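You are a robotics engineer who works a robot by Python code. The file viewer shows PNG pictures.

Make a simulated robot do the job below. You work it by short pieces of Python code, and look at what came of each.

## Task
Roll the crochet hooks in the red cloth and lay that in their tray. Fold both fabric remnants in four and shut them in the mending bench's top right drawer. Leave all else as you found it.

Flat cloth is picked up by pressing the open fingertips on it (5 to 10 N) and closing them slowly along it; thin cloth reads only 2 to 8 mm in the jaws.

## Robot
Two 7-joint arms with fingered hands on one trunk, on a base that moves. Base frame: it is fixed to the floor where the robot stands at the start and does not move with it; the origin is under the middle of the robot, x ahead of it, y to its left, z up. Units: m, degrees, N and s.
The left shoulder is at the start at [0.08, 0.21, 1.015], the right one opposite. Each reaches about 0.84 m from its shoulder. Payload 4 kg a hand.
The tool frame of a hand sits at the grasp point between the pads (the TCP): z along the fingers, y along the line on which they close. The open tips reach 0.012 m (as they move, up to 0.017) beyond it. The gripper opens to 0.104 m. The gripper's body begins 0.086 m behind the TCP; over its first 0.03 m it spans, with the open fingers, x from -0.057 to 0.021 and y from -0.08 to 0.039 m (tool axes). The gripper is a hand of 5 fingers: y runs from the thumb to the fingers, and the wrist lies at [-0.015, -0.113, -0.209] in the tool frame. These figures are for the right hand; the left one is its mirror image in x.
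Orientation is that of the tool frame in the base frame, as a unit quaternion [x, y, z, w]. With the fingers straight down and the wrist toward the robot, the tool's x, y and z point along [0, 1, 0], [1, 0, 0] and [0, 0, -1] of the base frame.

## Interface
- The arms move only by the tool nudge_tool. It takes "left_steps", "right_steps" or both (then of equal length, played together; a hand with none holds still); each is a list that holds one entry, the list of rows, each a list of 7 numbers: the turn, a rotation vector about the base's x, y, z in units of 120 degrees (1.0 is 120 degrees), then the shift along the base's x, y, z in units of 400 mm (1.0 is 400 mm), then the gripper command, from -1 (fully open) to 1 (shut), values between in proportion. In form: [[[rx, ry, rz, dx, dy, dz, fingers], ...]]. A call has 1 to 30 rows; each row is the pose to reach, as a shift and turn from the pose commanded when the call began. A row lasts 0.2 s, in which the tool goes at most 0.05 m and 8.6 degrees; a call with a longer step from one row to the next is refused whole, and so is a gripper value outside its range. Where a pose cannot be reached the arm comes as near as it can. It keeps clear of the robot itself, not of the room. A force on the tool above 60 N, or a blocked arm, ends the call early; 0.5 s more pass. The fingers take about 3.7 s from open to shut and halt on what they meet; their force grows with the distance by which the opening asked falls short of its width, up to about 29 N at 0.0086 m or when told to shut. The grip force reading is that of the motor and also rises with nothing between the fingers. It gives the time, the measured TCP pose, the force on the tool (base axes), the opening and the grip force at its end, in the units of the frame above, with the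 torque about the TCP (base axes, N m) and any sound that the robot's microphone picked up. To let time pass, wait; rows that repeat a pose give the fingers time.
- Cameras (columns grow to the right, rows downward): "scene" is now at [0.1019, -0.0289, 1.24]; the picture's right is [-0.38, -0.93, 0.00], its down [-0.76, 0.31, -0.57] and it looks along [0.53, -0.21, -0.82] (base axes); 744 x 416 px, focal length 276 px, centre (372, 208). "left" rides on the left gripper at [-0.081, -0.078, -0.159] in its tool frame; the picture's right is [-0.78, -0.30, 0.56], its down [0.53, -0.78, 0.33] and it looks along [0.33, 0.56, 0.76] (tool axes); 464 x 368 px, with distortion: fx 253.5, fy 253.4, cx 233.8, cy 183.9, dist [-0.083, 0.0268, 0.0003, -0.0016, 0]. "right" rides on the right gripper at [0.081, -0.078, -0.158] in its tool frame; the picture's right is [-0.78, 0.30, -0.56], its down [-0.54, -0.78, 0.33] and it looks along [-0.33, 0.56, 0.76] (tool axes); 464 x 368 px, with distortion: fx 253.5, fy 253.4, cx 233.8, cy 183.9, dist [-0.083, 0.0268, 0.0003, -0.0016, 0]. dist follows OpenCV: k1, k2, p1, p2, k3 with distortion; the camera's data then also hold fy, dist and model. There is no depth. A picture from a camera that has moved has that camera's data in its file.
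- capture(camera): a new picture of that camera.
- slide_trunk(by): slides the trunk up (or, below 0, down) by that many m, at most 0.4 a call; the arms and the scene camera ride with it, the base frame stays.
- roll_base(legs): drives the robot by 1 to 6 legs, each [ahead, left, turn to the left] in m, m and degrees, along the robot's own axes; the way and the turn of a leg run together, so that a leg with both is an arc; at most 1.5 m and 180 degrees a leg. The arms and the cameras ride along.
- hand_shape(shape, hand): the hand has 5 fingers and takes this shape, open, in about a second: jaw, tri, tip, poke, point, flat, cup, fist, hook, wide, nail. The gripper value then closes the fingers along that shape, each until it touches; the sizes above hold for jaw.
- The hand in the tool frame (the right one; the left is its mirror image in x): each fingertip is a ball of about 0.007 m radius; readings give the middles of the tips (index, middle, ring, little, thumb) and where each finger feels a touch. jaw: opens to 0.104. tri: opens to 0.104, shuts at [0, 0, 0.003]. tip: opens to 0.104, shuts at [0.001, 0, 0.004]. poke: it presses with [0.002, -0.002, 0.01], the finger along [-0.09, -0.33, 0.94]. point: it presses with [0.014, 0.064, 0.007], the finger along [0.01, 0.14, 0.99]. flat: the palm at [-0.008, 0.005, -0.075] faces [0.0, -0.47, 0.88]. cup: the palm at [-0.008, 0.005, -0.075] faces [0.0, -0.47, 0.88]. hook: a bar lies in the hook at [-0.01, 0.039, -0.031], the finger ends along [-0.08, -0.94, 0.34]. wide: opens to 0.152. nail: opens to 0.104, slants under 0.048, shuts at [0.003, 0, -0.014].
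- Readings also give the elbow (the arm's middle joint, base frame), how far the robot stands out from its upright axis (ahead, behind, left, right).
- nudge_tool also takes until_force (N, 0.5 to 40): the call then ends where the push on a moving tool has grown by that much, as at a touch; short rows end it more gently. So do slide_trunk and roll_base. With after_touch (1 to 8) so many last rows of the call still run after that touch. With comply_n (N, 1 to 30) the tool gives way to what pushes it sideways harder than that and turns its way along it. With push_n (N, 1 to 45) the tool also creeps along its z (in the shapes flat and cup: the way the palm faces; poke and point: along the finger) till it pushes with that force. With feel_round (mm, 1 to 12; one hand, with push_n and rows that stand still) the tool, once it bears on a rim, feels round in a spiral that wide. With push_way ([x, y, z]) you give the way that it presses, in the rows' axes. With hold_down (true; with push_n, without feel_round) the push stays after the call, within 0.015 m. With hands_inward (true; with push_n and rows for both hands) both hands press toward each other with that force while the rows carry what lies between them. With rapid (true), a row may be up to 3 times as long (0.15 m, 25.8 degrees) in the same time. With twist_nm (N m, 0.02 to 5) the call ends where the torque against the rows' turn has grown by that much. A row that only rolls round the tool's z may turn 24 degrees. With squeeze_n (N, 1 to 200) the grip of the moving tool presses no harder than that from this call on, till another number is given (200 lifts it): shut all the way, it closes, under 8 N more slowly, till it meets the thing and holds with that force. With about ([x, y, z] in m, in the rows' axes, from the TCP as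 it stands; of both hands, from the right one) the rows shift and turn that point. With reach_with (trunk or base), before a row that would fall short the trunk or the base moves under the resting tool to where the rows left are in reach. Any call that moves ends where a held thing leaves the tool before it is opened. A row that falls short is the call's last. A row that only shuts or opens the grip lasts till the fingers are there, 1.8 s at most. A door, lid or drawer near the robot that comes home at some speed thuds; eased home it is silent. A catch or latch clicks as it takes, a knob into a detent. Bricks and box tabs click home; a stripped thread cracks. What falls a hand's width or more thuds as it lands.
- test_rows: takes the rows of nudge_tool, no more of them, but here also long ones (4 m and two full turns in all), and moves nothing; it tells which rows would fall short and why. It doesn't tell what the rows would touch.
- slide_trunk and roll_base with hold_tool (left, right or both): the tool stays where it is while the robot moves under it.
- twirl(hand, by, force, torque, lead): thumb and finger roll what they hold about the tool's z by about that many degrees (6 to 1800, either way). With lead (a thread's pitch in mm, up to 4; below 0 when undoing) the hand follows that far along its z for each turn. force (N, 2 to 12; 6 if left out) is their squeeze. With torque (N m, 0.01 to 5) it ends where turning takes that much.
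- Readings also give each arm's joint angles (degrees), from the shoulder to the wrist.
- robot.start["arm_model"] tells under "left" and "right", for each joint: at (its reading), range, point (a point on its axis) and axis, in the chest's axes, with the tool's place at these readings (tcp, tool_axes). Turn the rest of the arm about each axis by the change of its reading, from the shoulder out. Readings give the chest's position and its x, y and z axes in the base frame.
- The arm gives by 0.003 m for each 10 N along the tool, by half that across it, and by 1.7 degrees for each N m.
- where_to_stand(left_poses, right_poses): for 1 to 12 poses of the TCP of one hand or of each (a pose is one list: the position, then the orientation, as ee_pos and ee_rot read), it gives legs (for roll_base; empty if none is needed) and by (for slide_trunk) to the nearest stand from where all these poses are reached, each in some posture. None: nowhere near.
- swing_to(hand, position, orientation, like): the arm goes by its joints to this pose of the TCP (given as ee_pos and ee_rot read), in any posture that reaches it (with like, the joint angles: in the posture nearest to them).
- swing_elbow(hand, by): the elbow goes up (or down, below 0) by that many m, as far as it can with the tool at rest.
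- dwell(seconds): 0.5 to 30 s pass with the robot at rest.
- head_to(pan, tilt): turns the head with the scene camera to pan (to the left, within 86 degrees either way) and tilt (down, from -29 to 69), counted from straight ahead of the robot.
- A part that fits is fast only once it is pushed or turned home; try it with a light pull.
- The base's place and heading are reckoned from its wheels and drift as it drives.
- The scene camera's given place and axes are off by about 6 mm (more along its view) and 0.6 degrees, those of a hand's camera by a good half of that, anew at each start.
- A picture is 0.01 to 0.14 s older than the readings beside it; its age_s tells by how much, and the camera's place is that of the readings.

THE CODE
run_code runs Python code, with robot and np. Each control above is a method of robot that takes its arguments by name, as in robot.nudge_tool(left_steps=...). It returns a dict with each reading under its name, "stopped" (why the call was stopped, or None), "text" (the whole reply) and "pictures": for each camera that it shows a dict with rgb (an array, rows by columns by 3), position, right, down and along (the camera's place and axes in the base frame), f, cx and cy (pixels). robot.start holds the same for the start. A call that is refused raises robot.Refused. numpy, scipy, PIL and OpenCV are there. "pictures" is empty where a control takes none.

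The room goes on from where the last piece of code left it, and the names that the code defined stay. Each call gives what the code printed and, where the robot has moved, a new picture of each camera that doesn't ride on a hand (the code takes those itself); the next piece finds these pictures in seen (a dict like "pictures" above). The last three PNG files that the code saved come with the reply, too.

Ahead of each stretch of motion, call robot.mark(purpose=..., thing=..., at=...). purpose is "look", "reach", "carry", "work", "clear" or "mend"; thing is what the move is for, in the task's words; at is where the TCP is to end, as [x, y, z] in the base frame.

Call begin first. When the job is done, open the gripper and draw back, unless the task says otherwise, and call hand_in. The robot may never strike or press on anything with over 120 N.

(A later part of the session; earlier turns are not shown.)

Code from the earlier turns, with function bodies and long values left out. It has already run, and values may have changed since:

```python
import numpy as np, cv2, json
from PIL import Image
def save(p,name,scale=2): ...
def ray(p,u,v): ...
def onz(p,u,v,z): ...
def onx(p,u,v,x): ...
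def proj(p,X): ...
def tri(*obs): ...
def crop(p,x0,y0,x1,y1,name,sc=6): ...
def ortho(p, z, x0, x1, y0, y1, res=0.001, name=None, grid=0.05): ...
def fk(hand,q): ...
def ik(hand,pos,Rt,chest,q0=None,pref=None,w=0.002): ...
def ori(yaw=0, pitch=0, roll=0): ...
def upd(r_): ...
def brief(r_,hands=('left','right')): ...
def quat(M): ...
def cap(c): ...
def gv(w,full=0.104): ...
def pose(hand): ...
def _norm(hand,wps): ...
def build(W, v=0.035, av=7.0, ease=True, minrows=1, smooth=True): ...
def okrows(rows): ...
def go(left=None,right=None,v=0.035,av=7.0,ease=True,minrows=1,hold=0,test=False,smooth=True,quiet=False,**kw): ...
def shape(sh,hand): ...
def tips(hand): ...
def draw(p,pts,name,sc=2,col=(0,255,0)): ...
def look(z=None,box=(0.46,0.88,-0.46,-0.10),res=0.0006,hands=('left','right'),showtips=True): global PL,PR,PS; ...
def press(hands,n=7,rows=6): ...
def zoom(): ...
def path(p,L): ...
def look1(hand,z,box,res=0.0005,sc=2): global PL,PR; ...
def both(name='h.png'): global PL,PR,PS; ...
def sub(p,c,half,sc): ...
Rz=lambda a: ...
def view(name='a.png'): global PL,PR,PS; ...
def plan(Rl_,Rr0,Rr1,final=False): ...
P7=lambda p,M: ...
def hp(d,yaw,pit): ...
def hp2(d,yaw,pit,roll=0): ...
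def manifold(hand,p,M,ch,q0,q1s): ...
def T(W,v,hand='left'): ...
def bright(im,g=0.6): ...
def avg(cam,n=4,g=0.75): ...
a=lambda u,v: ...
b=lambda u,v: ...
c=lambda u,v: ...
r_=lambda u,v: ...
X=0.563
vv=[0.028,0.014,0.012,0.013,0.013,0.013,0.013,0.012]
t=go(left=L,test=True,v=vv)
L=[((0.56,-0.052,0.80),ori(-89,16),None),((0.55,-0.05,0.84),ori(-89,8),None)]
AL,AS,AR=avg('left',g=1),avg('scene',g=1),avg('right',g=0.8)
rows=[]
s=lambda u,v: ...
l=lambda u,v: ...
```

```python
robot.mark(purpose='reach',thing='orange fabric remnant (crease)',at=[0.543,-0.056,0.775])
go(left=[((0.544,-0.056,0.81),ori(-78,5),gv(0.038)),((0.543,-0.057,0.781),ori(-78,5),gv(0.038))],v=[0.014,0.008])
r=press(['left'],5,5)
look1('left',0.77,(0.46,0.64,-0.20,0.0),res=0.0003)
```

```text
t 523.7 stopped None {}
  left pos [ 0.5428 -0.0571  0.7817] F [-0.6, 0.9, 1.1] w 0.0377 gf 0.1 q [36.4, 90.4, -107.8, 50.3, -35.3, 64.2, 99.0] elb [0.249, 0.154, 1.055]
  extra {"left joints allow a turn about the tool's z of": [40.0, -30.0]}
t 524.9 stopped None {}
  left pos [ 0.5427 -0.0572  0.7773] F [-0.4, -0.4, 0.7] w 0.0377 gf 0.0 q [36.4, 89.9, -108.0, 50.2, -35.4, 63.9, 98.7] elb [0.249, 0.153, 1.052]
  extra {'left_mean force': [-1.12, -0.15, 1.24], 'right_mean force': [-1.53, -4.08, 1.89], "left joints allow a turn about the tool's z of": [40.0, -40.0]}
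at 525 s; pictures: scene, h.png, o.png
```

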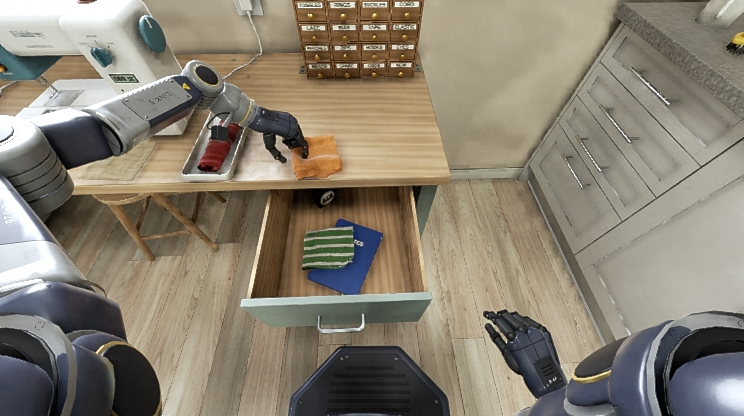

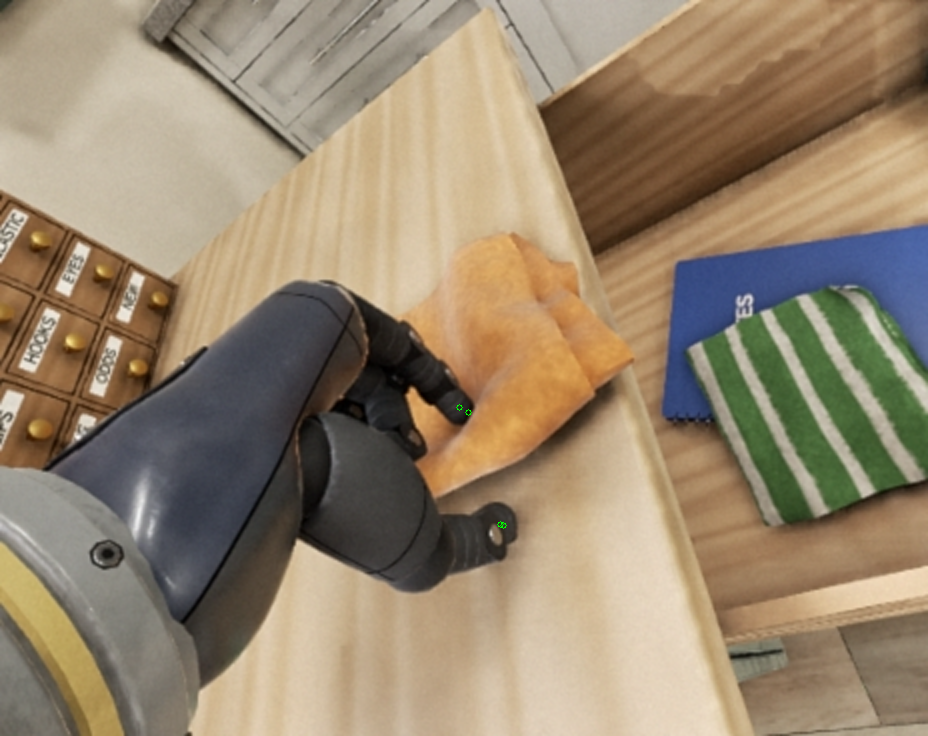

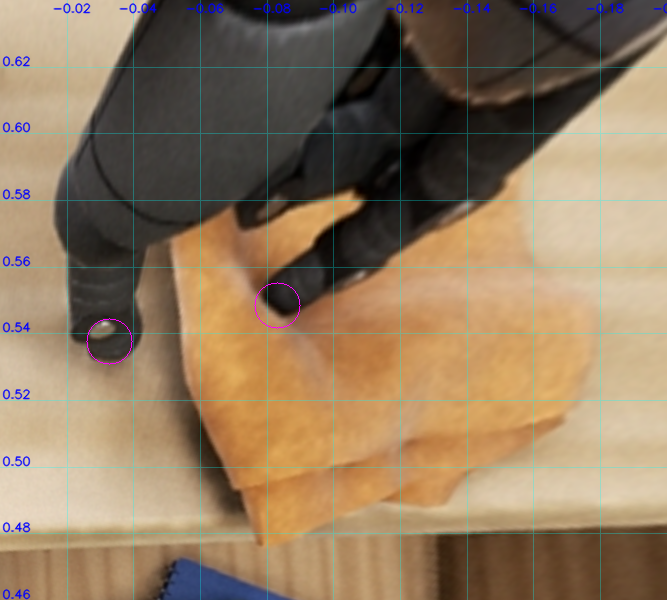

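```python
robot.mark(purpose='work',thing='orange fabric remnant (pinch the crease)',at=[0.543,-0.057,0.772])
r=press(['left'],5,4)
r=go(left=[(None,None,gv(0.016))],minrows=7,push_n=5,squeeze_n=14)
r=go(left=[(None,None,1.0)],minrows=2,hold=3,push_n=4,squeeze_n=14)
PL=cap('left'); crop(PL,180,100,360,290,'l.png',5)
if r['left_gripper_width']>0.004:
    robot.mark(purpose='carry',thing='orange fabric remnant (to the drawer)',at=[0.52,-0.10,0.915])
    go(left=[((0.543,-0.06,0.80),None,None),((0.54,-0.10,0.87),ori(-83,2),None),((0.52,-0.11,0.915),ori(-88,0),None)],v=[0.008,0.016,0.016])
    AL,AS,AR=avg('left',g=1),avg('scene',g=1),avg('right',g=0.8)
    crop(AL,170,110,400,340,'l2.png',4); crop(AS,255,60,395,200,'s.png',7)
```

```text
t 526.1 stopped None {}
  left pos [ 0.5432 -0.0577  0.774 ] F [1.4, 0.5, 4.8] w 0.0371 gf 0.2 q [36.1, 89.4, -108.1, 49.7, -35.5, 63.8, 98.5] elb [0.25, 0.152, 1.05]
  extra {'left_mean force': [1.04, 0.38, 1.98], 'left_touch': [None, None, None, None, [-0.0044, -0.0286, 0.0119]], 'right_mean force': [-1.54, -4.09, 1.91], "left joints allow a turn about the tool's z of": [40.0, -40.0]}
t 528.4 stopped None {}
  left pos [ 0.5427 -0.0588  0.7722] F [-1.0, 0.9, 6.4] w 0.0156 gf 0.1 q [36.1, 89.1, -108.0, 49.7, -35.4, 63.6, 98.3] elb [0.25, 0.152, 1.048]
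  extra {'left_mean force': [-0.51, 0.82, 4.39], 'left_touch': [None, None, None, None, [-0.0037, -0.0154, 0.0112]], 'right_mean force': [-1.57, -4.09, 1.57], "left joints allow a turn about the tool's z of": [40.0, -40.0]}
t 530.3 stopped None {}
  left pos [ 0.5436 -0.0578  0.7722] F [0.3, 1.8, 4.1] w 0.0095 gf 14.1 q [36.1, 89.2, -108.0, 49.6, -35.5, 63.6, 98.3] elb [0.25, 0.152, 1.049]
  extra {'left_mean force': [0.09, 1.74, 3.39], 'right_mean force': [-1.66, -4.32, 0.88], "left joints allow a turn about the tool's z of": [40.0, -40.0]}
t 533.5 stopped None {}
  left pos [ 0.5194 -0.1103  0.9132] F [0.1, -0.3, 0.3] w 0.0092 gf 14.0 q [31.3, 106.5, -103.6, 54.6, -34.0, 75.5, 107.5] elb [0.253, 0.126, 1.137]
  extra {"left joints allow a turn about the tool's z of": [40.0, 0.0]}
at 534 s; pictures: scene, l.png, l2.png, s.png
```

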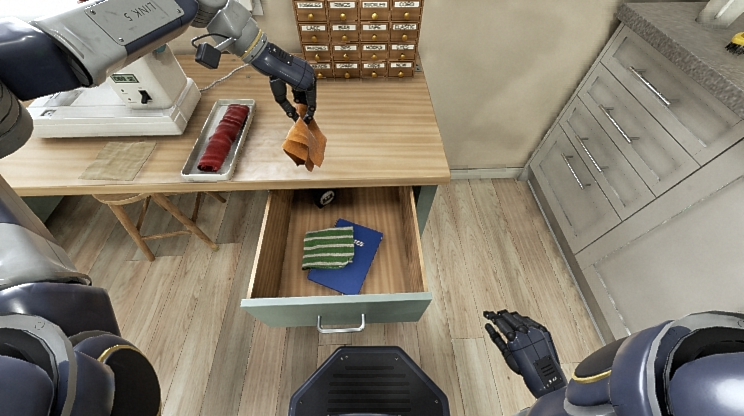

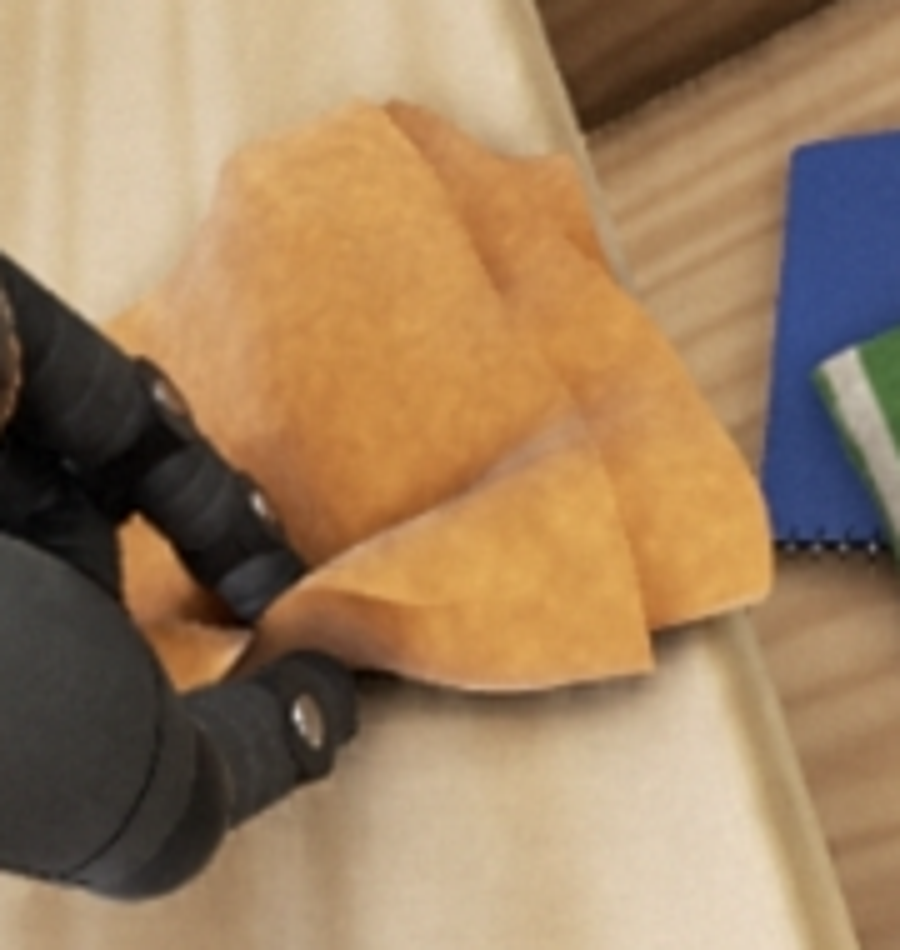

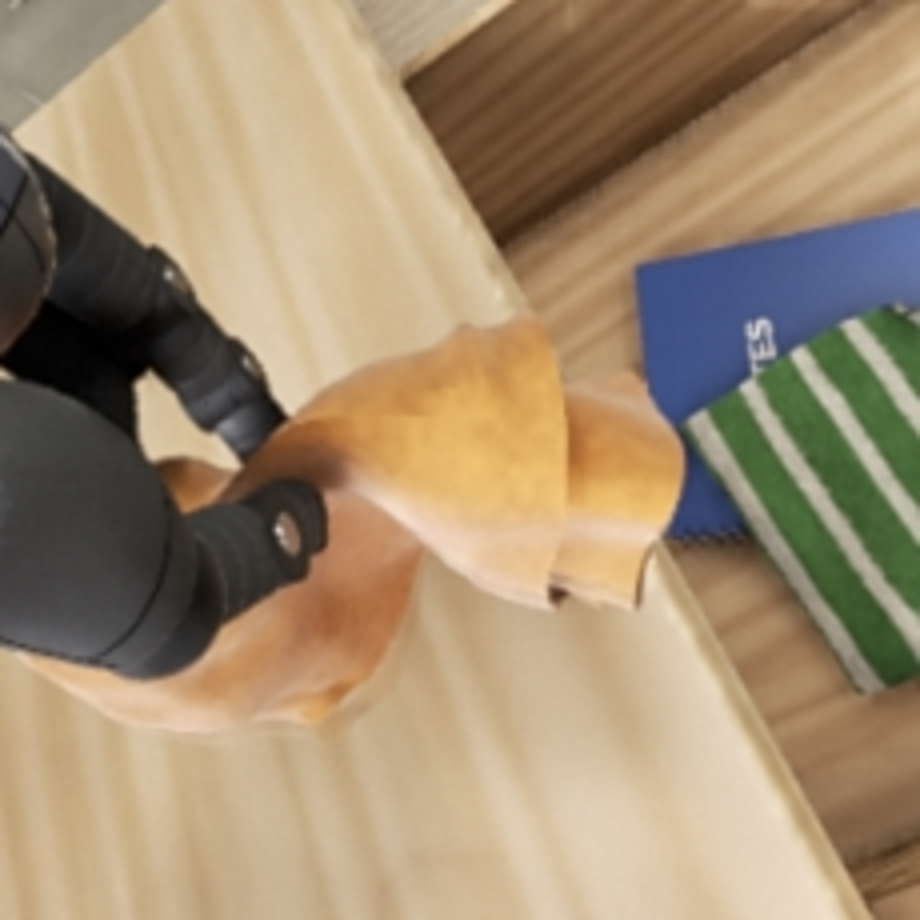

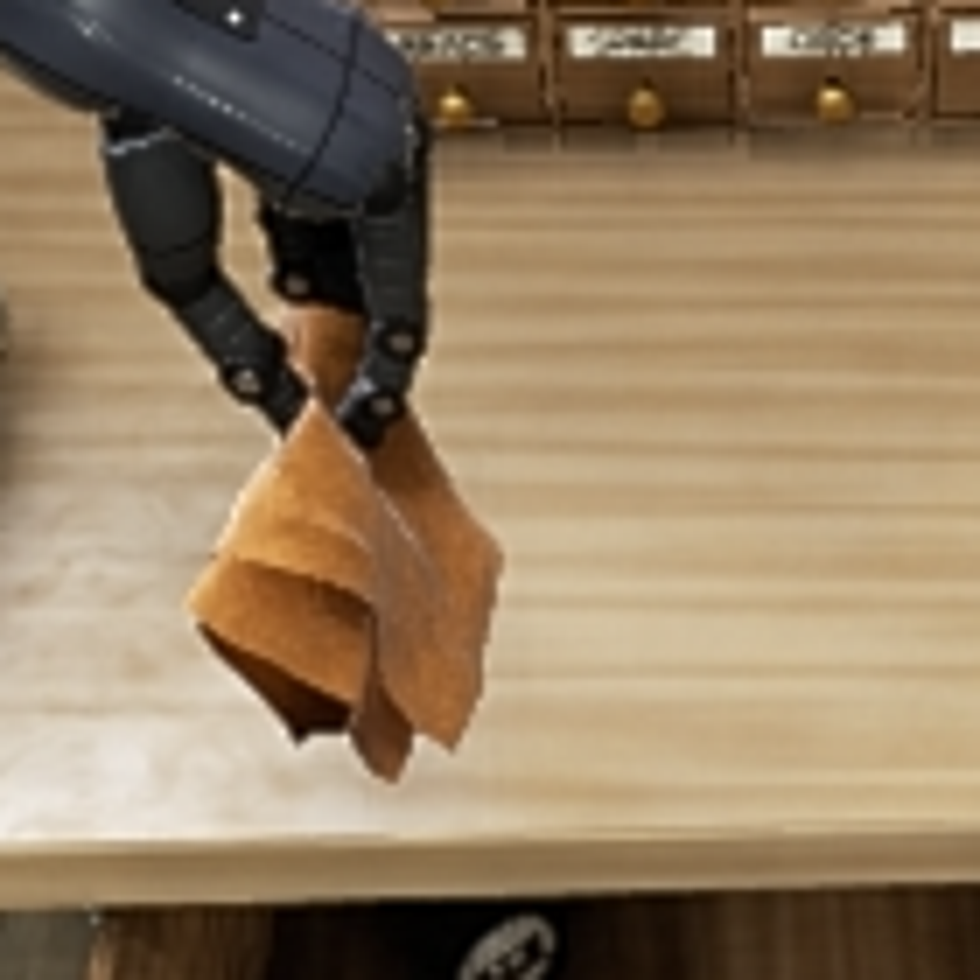

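```python
crop(AR,100,0,190,70,'r.png',12)
s=lambda u,v:(AS,255+u/7-.5,60+v/7-.5); l=lambda u,v:(AL,170+u/4-.5,110+v/4-.5)
P0=pose('left')[0]
for nm,uv in dict(leftc=(297,743),rin=(395,783),rout=(452,750),rfar=(502,555)).items():
    o,d=ray(*s(*uv)); print(nm)
    for z in (0.81,0.80,0.79,0.78):
        X=o+d*(z-o[2])/d[2]; print('  ',np.round(X-P0,3),round(np.linalg.norm(X-P0),3),np.round((proj(AR,X[None])[0]+.5-[100,0])*12),np.round((proj(AL,X[None])[0]+.5-[170,110])*4))
print('tip',tri(s(190,607),l(640,605))[0]-P0)
```

```text
leftc
   [-0.037  0.027 -0.103] 0.113 [171. 356.] [651. 589.]
   [-0.028  0.03  -0.113] 0.121 [151. 422.] [634. 623.]
   [-0.019  0.034 -0.123] 0.129 [131. 485.] [618. 654.]
   [-0.009  0.038 -0.133] 0.139 [113. 545.] [602. 683.]
rin
   [-0.055 -0.008 -0.103] 0.117 [276. 415.] [650. 435.]
   [-0.046 -0.005 -0.113] 0.122 [255. 483.] [634. 469.]
   [-0.036 -0.002 -0.123] 0.129 [235. 548.] [619. 501.]
   [-0.027  0.001 -0.133] 0.136 [216. 611.] [604. 531.]
rout
   [-0.04  -0.024 -0.103] 0.113 [395. 512.] [572. 407.]
   [-0.031 -0.022 -0.113] 0.119 [375. 579.] [558. 440.]
   [-0.021 -0.019 -0.123] 0.126 [355. 643.] [544. 471.]
   [-0.012 -0.016 -0.133] 0.135 [337. 705.] [531. 500.]
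rfar
   [ 0.054 -0.031 -0.103] 0.12 [636. 757.] [288. 534.]
   [ 0.065 -0.028 -0.113] 0.134 [620. 813.] [278. 562.]
   [ 0.077 -0.026 -0.123] 0.147 [604. 868.] [269. 588.]
   [ 0.088 -0.023 -0.133] 0.161 [588. 921.] [261. 612.]
tip [-0.0466  0.0414 -0.0358]
at 534 s; pictures: r.png
```

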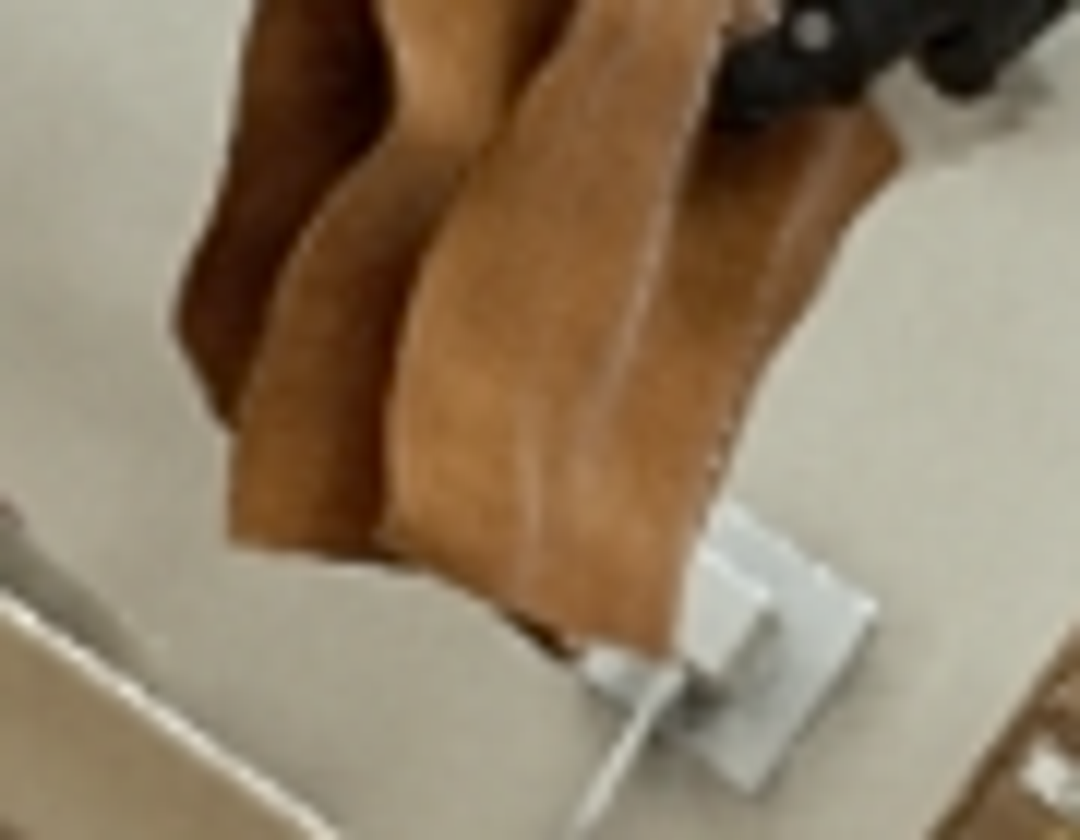

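```python
X=0.326
L1=[((0.42,-0.11,0.895),ori(-88,2,-2),None),((0.345,-0.10,0.80),ori(-88,-2,-8),None),((X,-0.08,0.70),ori(-88,-8,-14),None)]
L2=[((X,-0.105,0.655),ori(-88,-10,-14),None),((X,-0.145,0.644),ori(-88,-12,-14),None),((X,-0.19,0.639),ori(-88,-12,-14),None),((X,-0.232,0.623),ori(-88,-10,-13),None),((X,-0.27,0.593),ori(-88,-6,-11),None),((X,-0.293,0.559),ori(-88,-2,-9),None)]
t=go(left=L1+L2,test=True,v=0.03)
if t['text'].startswith('every row'):
    robot.mark(purpose='carry',thing='orange fabric remnant (into the drawer)',at=[X,-0.08,0.70])
    go(left=L1,v=0.025)
    AL,AS=avg('left',g=0.8),avg('scene',g=0.9)
    save(AL,'l.png',2); crop(AS,240,170,420,310,'s.png',7)
```

```text
every row is in reach
left fingertips at the last pose, as now bent (base frame): [[0.323, -0.3, 0.556], [0.343, -0.292, 0.616], [0.361, -0.29, 0.62], [0.374, -0.289, 0.622], [0.323, -0.284, 0.558]]
t 538.0 stopped None {}
  left pos [ 0.3257 -0.0797  0.7002] F [-2.0, 0.1, -0.1] w 0.0088 gf 14.1 q [50.7, 85.4, -113.6, 90.2, -60.0, 59.3, 122.1] elb [0.194, 0.203, 1.032]
  extra {"left joints allow a turn about the tool's z of": [280.0, -30.0]}
at 539 s; pictures: scene, l.png, s.png
```

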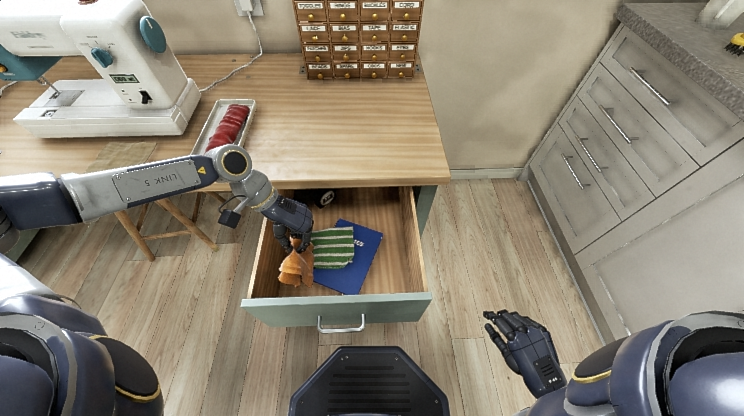

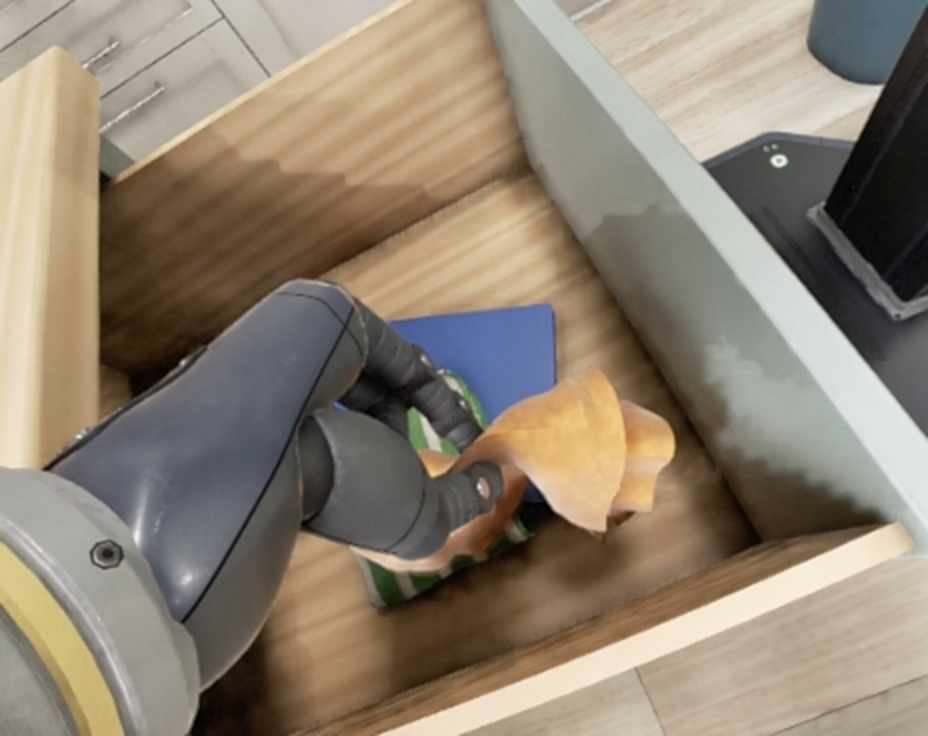

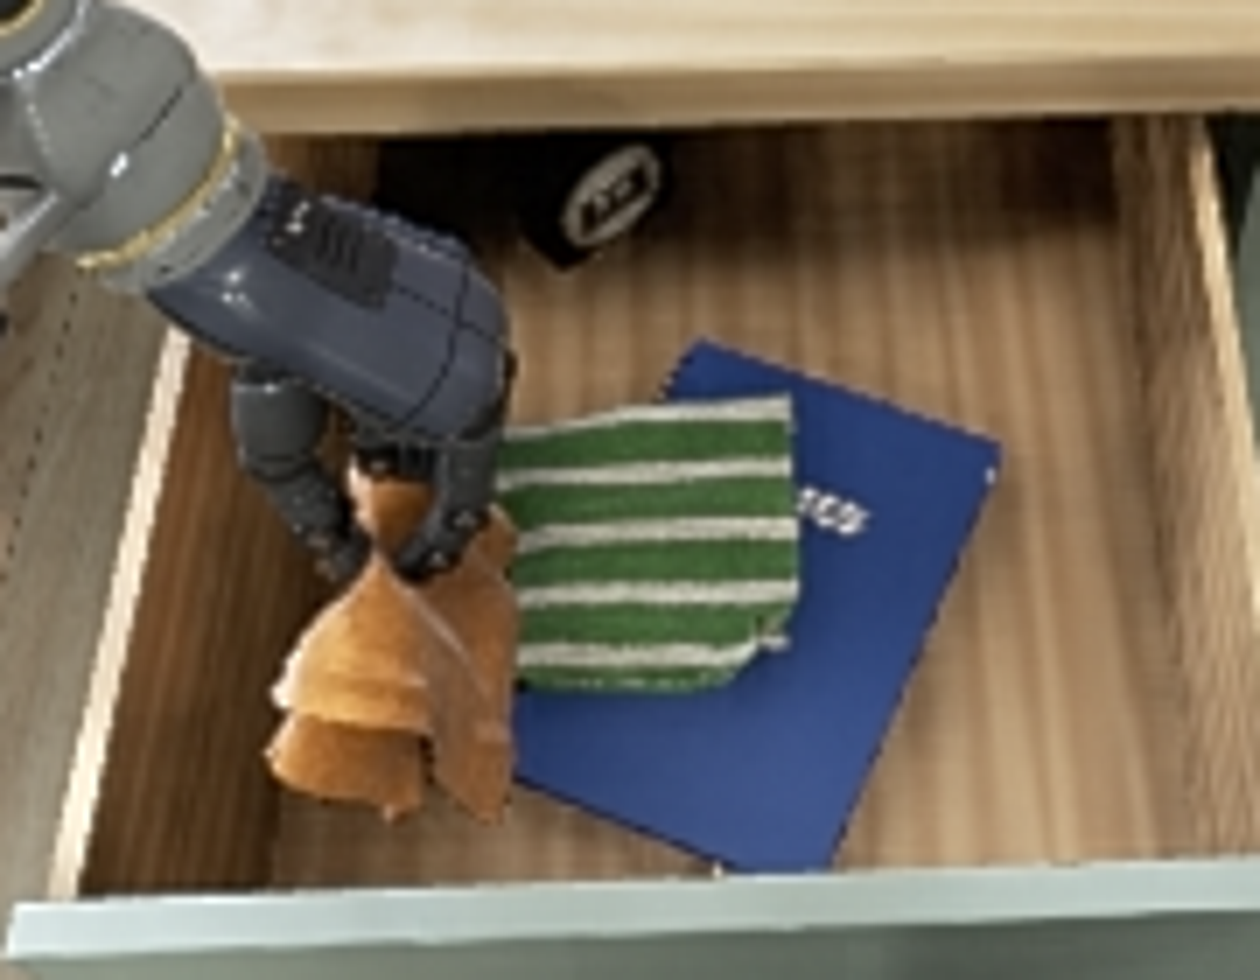

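```python
print(pose('left')); print(pose('right'))
for w in L2: print(np.round(w[0],3), None if w[1] is None else np.round(w[1][:,2],2), w[2])
AS=avg('scene'); AL=avg('left')
save(AS,'s_full.png',2); crop(AS,240,170,420,310,'s.png',7); save(AL,'l.png',2)
```

```text
(array([ 0.3257, -0.0797,  0.7002]), array([[ 0.9662,  0.0286, -0.2564],
       [ 0.0624, -0.9902,  0.1247],
       [-0.2503, -0.1365, -0.9585]]))
(array([ 0.1699, -0.4899,  0.7008]), array([[-0.3453,  0.6239,  0.7011],
       [ 0.9385,  0.229 ,  0.2585],
       [ 0.0007,  0.7472, -0.6646]]))
[ 0.326 -0.105  0.655] [-0.25  0.16 -0.96] None
[ 0.326 -0.145  0.644] [-0.25  0.19 -0.95] None
[ 0.326 -0.19   0.639] [-0.25  0.19 -0.95] None
[ 0.326 -0.232  0.623] [-0.23  0.16 -0.96] None
[ 0.326 -0.27   0.593] [-0.19  0.1  -0.98] None
[ 0.326 -0.293  0.559] [-0.16  0.03 -0.99] None
at 539 s; pictures: s_full.png, s.png, l.png
```

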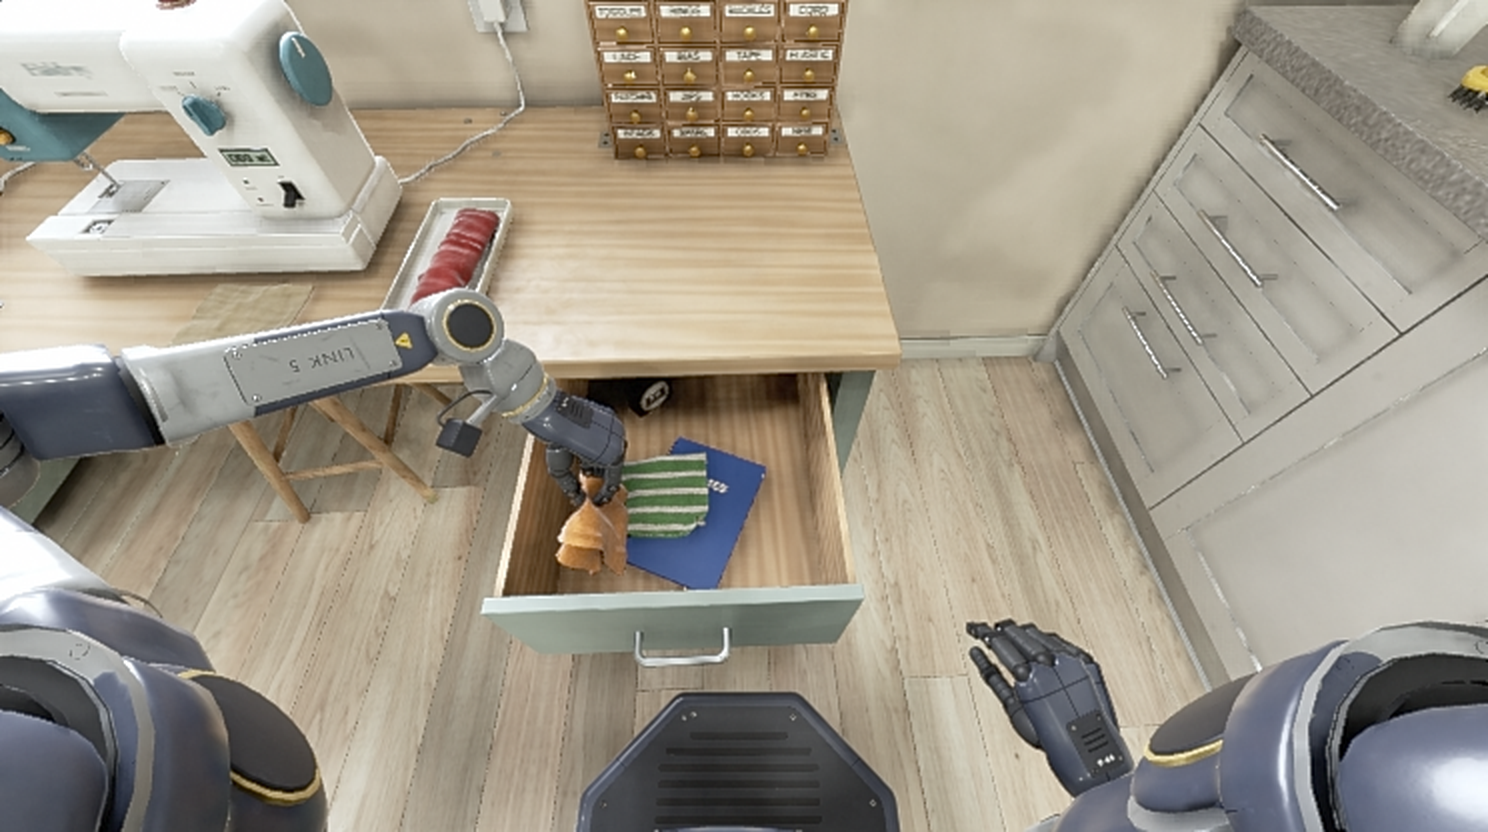

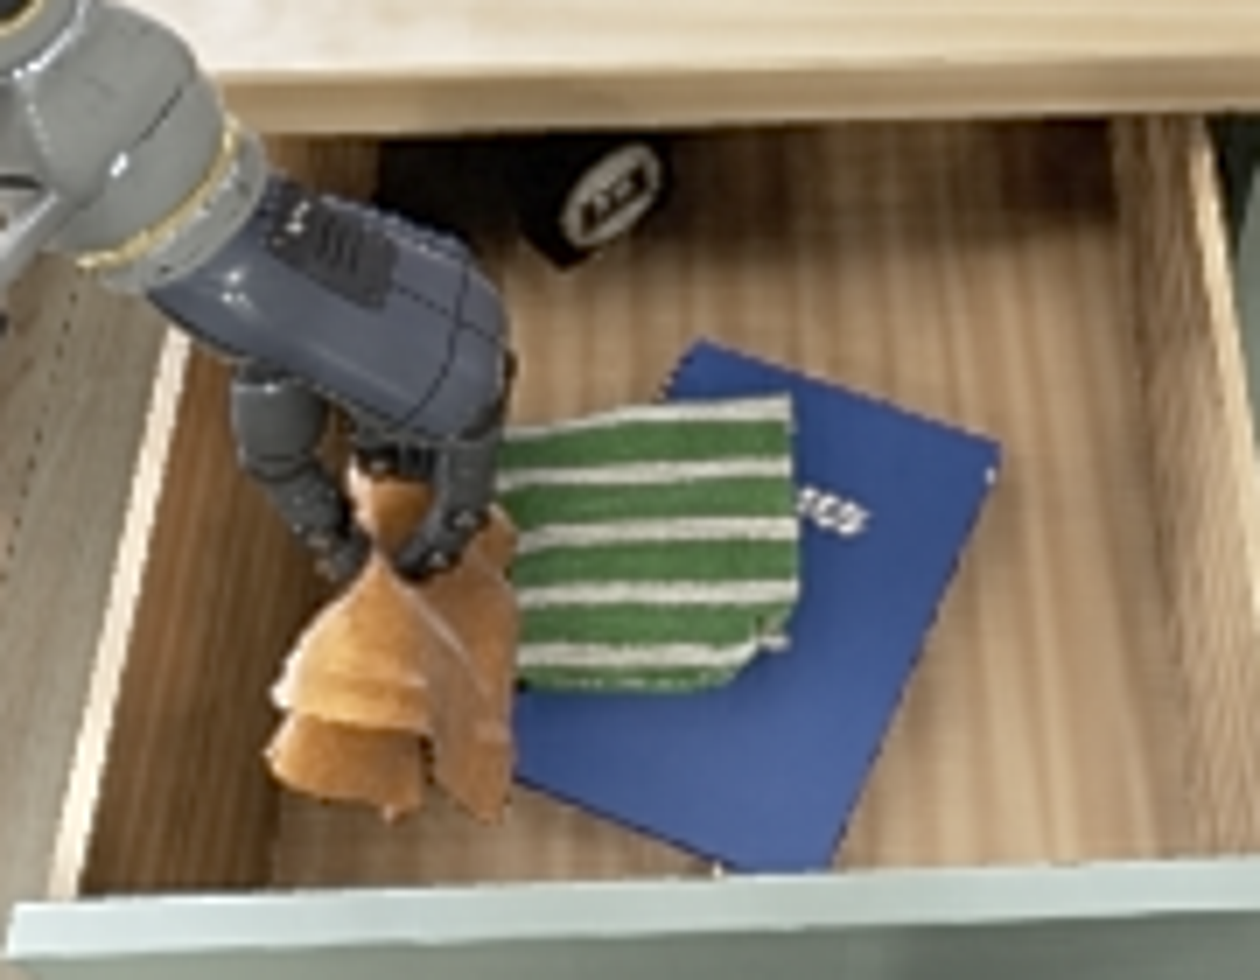

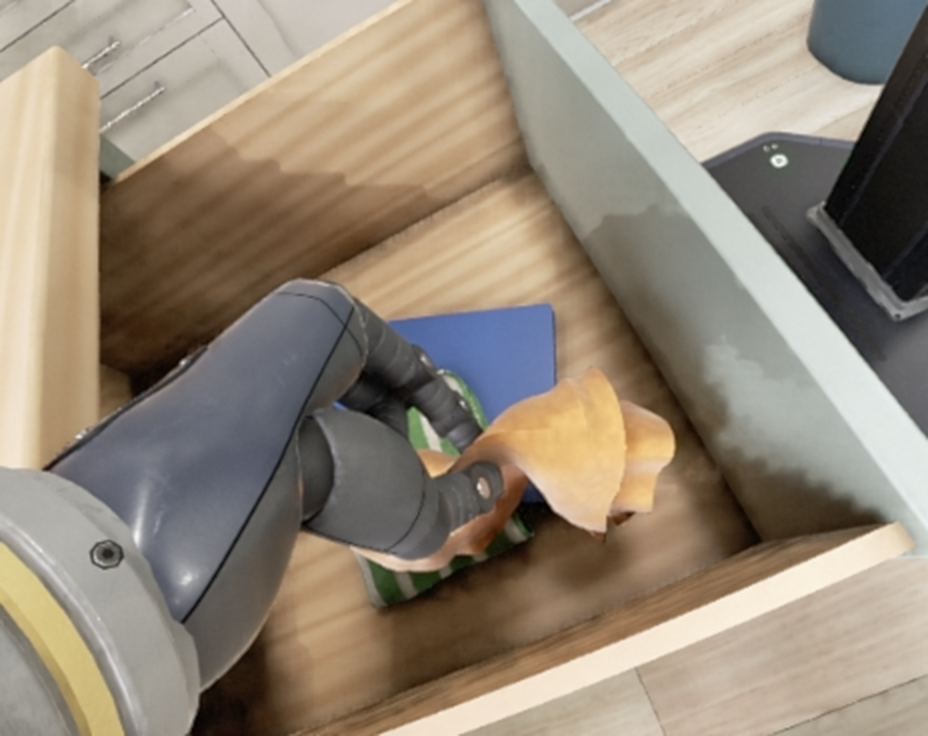

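```python
robot.mark(purpose='carry',thing='orange fabric remnant',at=[0.326,-0.293,0.559])
r=go(left=L2[:4], v=0.013, until_force=10)
AS=avg('scene'); AL=avg('left')
crop(AS,240,170,420,310,'s.png',7); save(AL,'l.png',2)
```

```text
t 546.6 stopped None {}
  left pos [ 0.326  -0.2326  0.6232] F [-1.6, 0.5, -1.5] w 0.0088 gf 13.6 q [23.0, 76.4, -118.3, 80.9, -70.3, 42.8, 142.0] elb [0.283, 0.091, 0.986]
  extra {"left joints allow a turn about the tool's z of": [320.0, -20.0]}
at 547 s; pictures: scene, s.png, l.png
```

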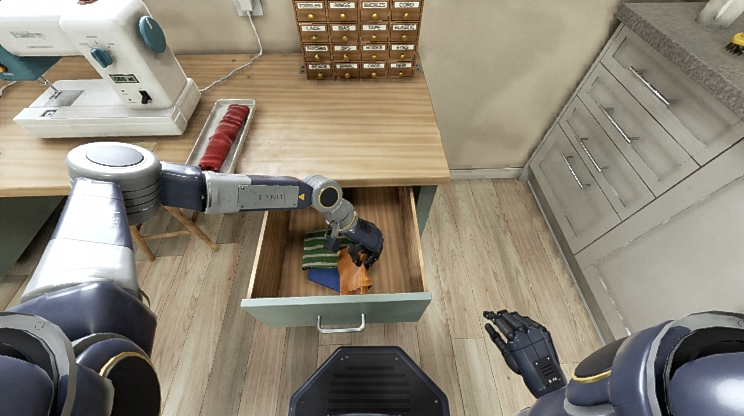

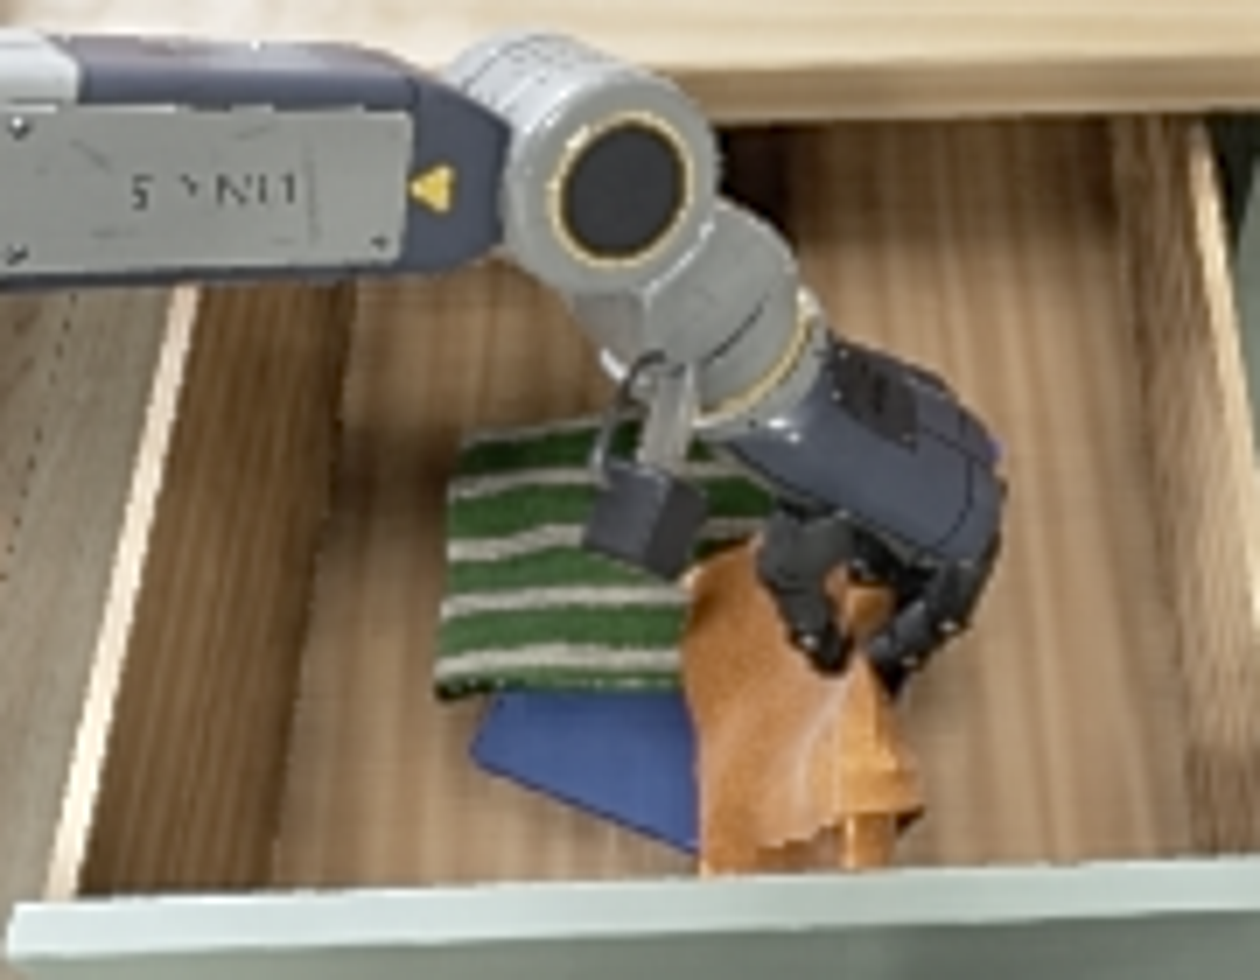

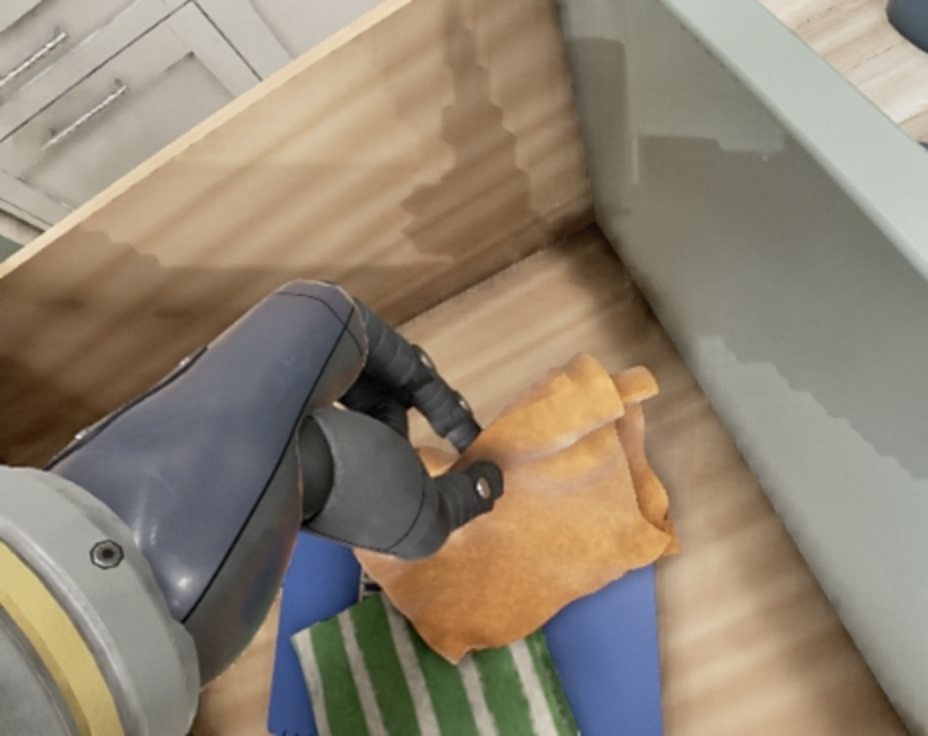

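```python
r=go(left=L2[4:], v=0.013, until_force=10)
AS=avg('scene'); AL=avg('left')
crop(AS,240,170,420,310,'s.png',7); save(AL,'l.png',2)
```

```text
t 550.8 stopped None {}
  left pos [ 0.3262 -0.2928  0.5585] F [-0.5, 1.4, 0.7] w 0.0088 gf 14.4 q [16.4, 63.7, -116.8, 69.8, -71.7, 33.4, 132.7] elb [0.276, 0.054, 0.923]
  extra {"left joints allow a turn about the tool's z of": [80.0, -10.0]}
at 551 s; pictures: scene, s.png, l.png
```

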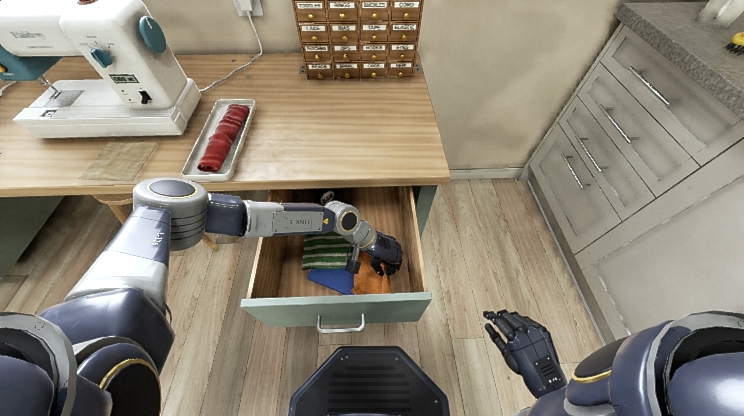

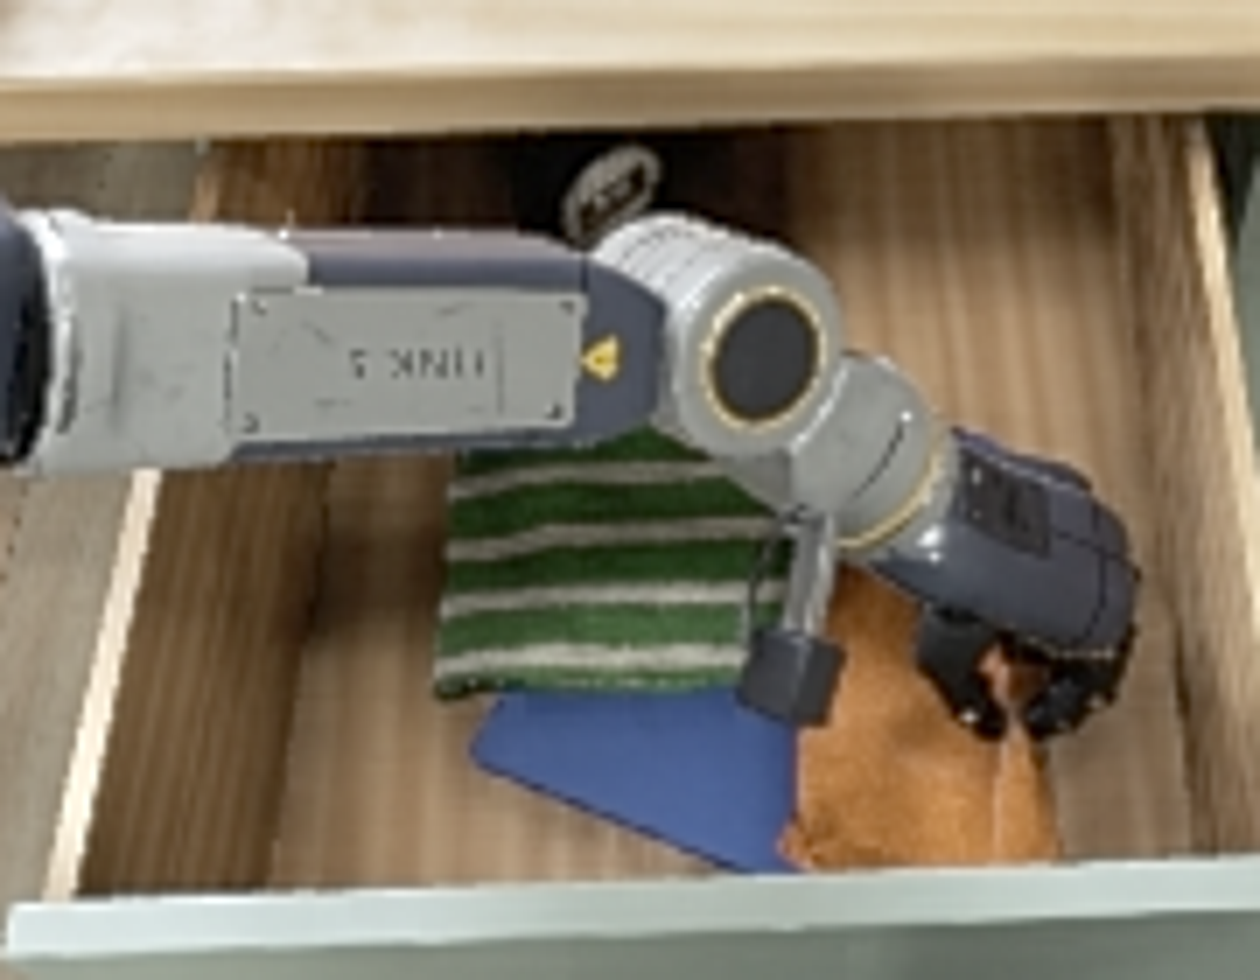

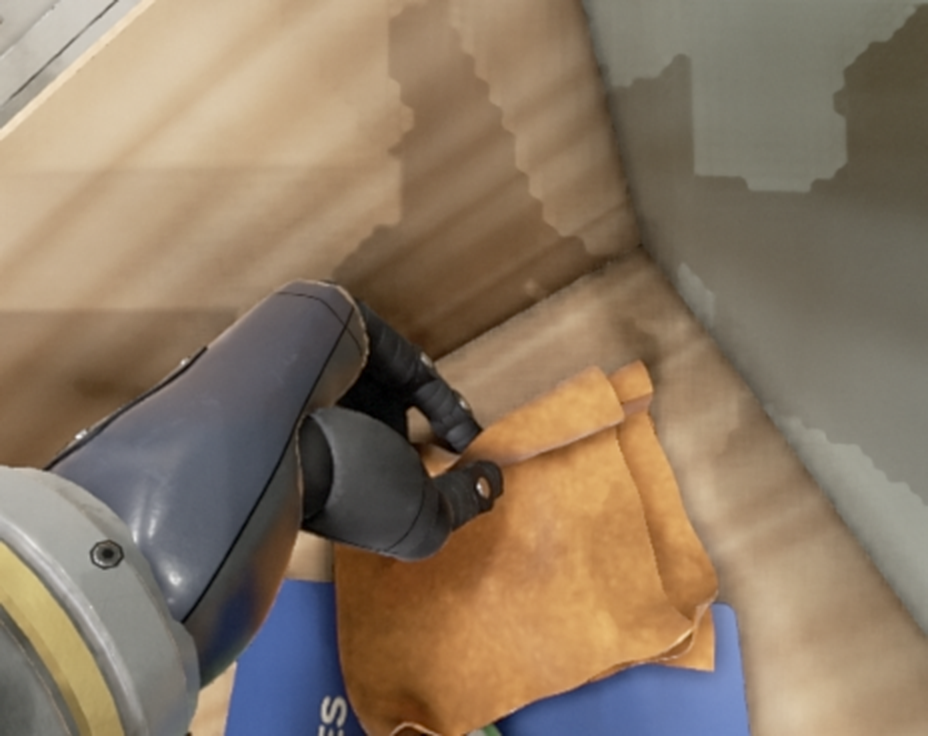

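```python
p,R=pose('left')
robot.mark(purpose='clear',thing='orange fabric remnant',at=[0.326,-0.27,0.67])
r=go(left=[(p+[0,0,-0.003],None,gv(0.028))], minrows=6, until_force=10)
print(tips('left'))
W=[(p+[0,0.002,0.03],None,None),(p+[0,0.02,0.11],ori(-88,-6,-12),None)]
t=go(left=W,test=True); print(t['text'][:200])
AL=avg('left'); save(AL,'l.png',2)
```

```text
Traceback (most recent call last):
  File "code9", line 54, in go
    rows=build(W,np.array(v)*f if hasattr(v,'__len__') else v*f,av*f,ease,minrows,smooth)
  File "code9", line 17, in build
    N={h_:_norm(h_,w) for h_,w in W.items()}
          ~~~~~^^^^^^
  File "code9", line 7, in _norm
    p,M=pose(hand); g=GR[hand]; out=[(p,M,g)]
        ~~~~^^^^^^
  File "code9", line 5, in pose
    def pose(hand): return np.array(ST[hand+'_ee_pos'],float),R.from_quat(ST[hand+'_ee_rot']).as_matrix()
                                                              ^^^^^^^^^^^
AttributeError: 'numpy.ndarray' object has no attribute 'from_quat'
at 551 s; pictures: none, as the robot has not moved
```

```python
from scipy.spatial.transform import Rotation as R
p0,M0=pose('left')
robot.mark(purpose='clear',thing='orange fabric remnant',at=[0.326,-0.27,0.67])
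r=go(left=[(p0+[0,0,-0.003],None,gv(0.028))], minrows=6, until_force=10)
print(tips('left'))
W=[(p0+[0,0.002,0.03],None,None),(p0+[0,0.02,0.11],ori(-88,-6,-12),None)]
t=go(left=W,test=True); print(t['text'][:200])
AL=avg('left'); save(AL,'l.png',2)
```

```text
t 553.0 stopped None {}
  left pos [ 0.3268 -0.2924  0.5561] F [-1.4, 1.8, 0.3] w 0.0262 gf 0.2 q [16.3, 63.3, -116.7, 69.3, -71.5, 33.4, 132.2] elb [0.276, 0.054, 0.921]
  extra {"left joints allow a turn about the tool's z of": [80.0, -10.0]}
[[ 0.3272 -0.3115  0.5514]
 [ 0.3412 -0.2898  0.6014]
 [ 0.3597 -0.2867  0.6086]
 [ 0.3707 -0.2852  0.6122]
 [ 0.3258 -0.2702  0.5536]]
every row is in reach
left fingertips at the last pose, as now bent (base frame): [[0.325, -0.292, 0.662], [0.343, -0.273, 0.712], [0.362, -0.27, 0.718], [0.374, -0.269, 0.722], [0.324, -0.251, 0.667]]
every row is in reach
left fingertips at the last pose, as now bent (base frame): [[0.325, -0.292, 0.662], [0.343, -0.273, 0.712], [0.362, -0.27, 0.718], [0.374, -0.269, 0.722], [0.324, -0.251, 0.667]
at 553 s; pictures: scene, l.png
```

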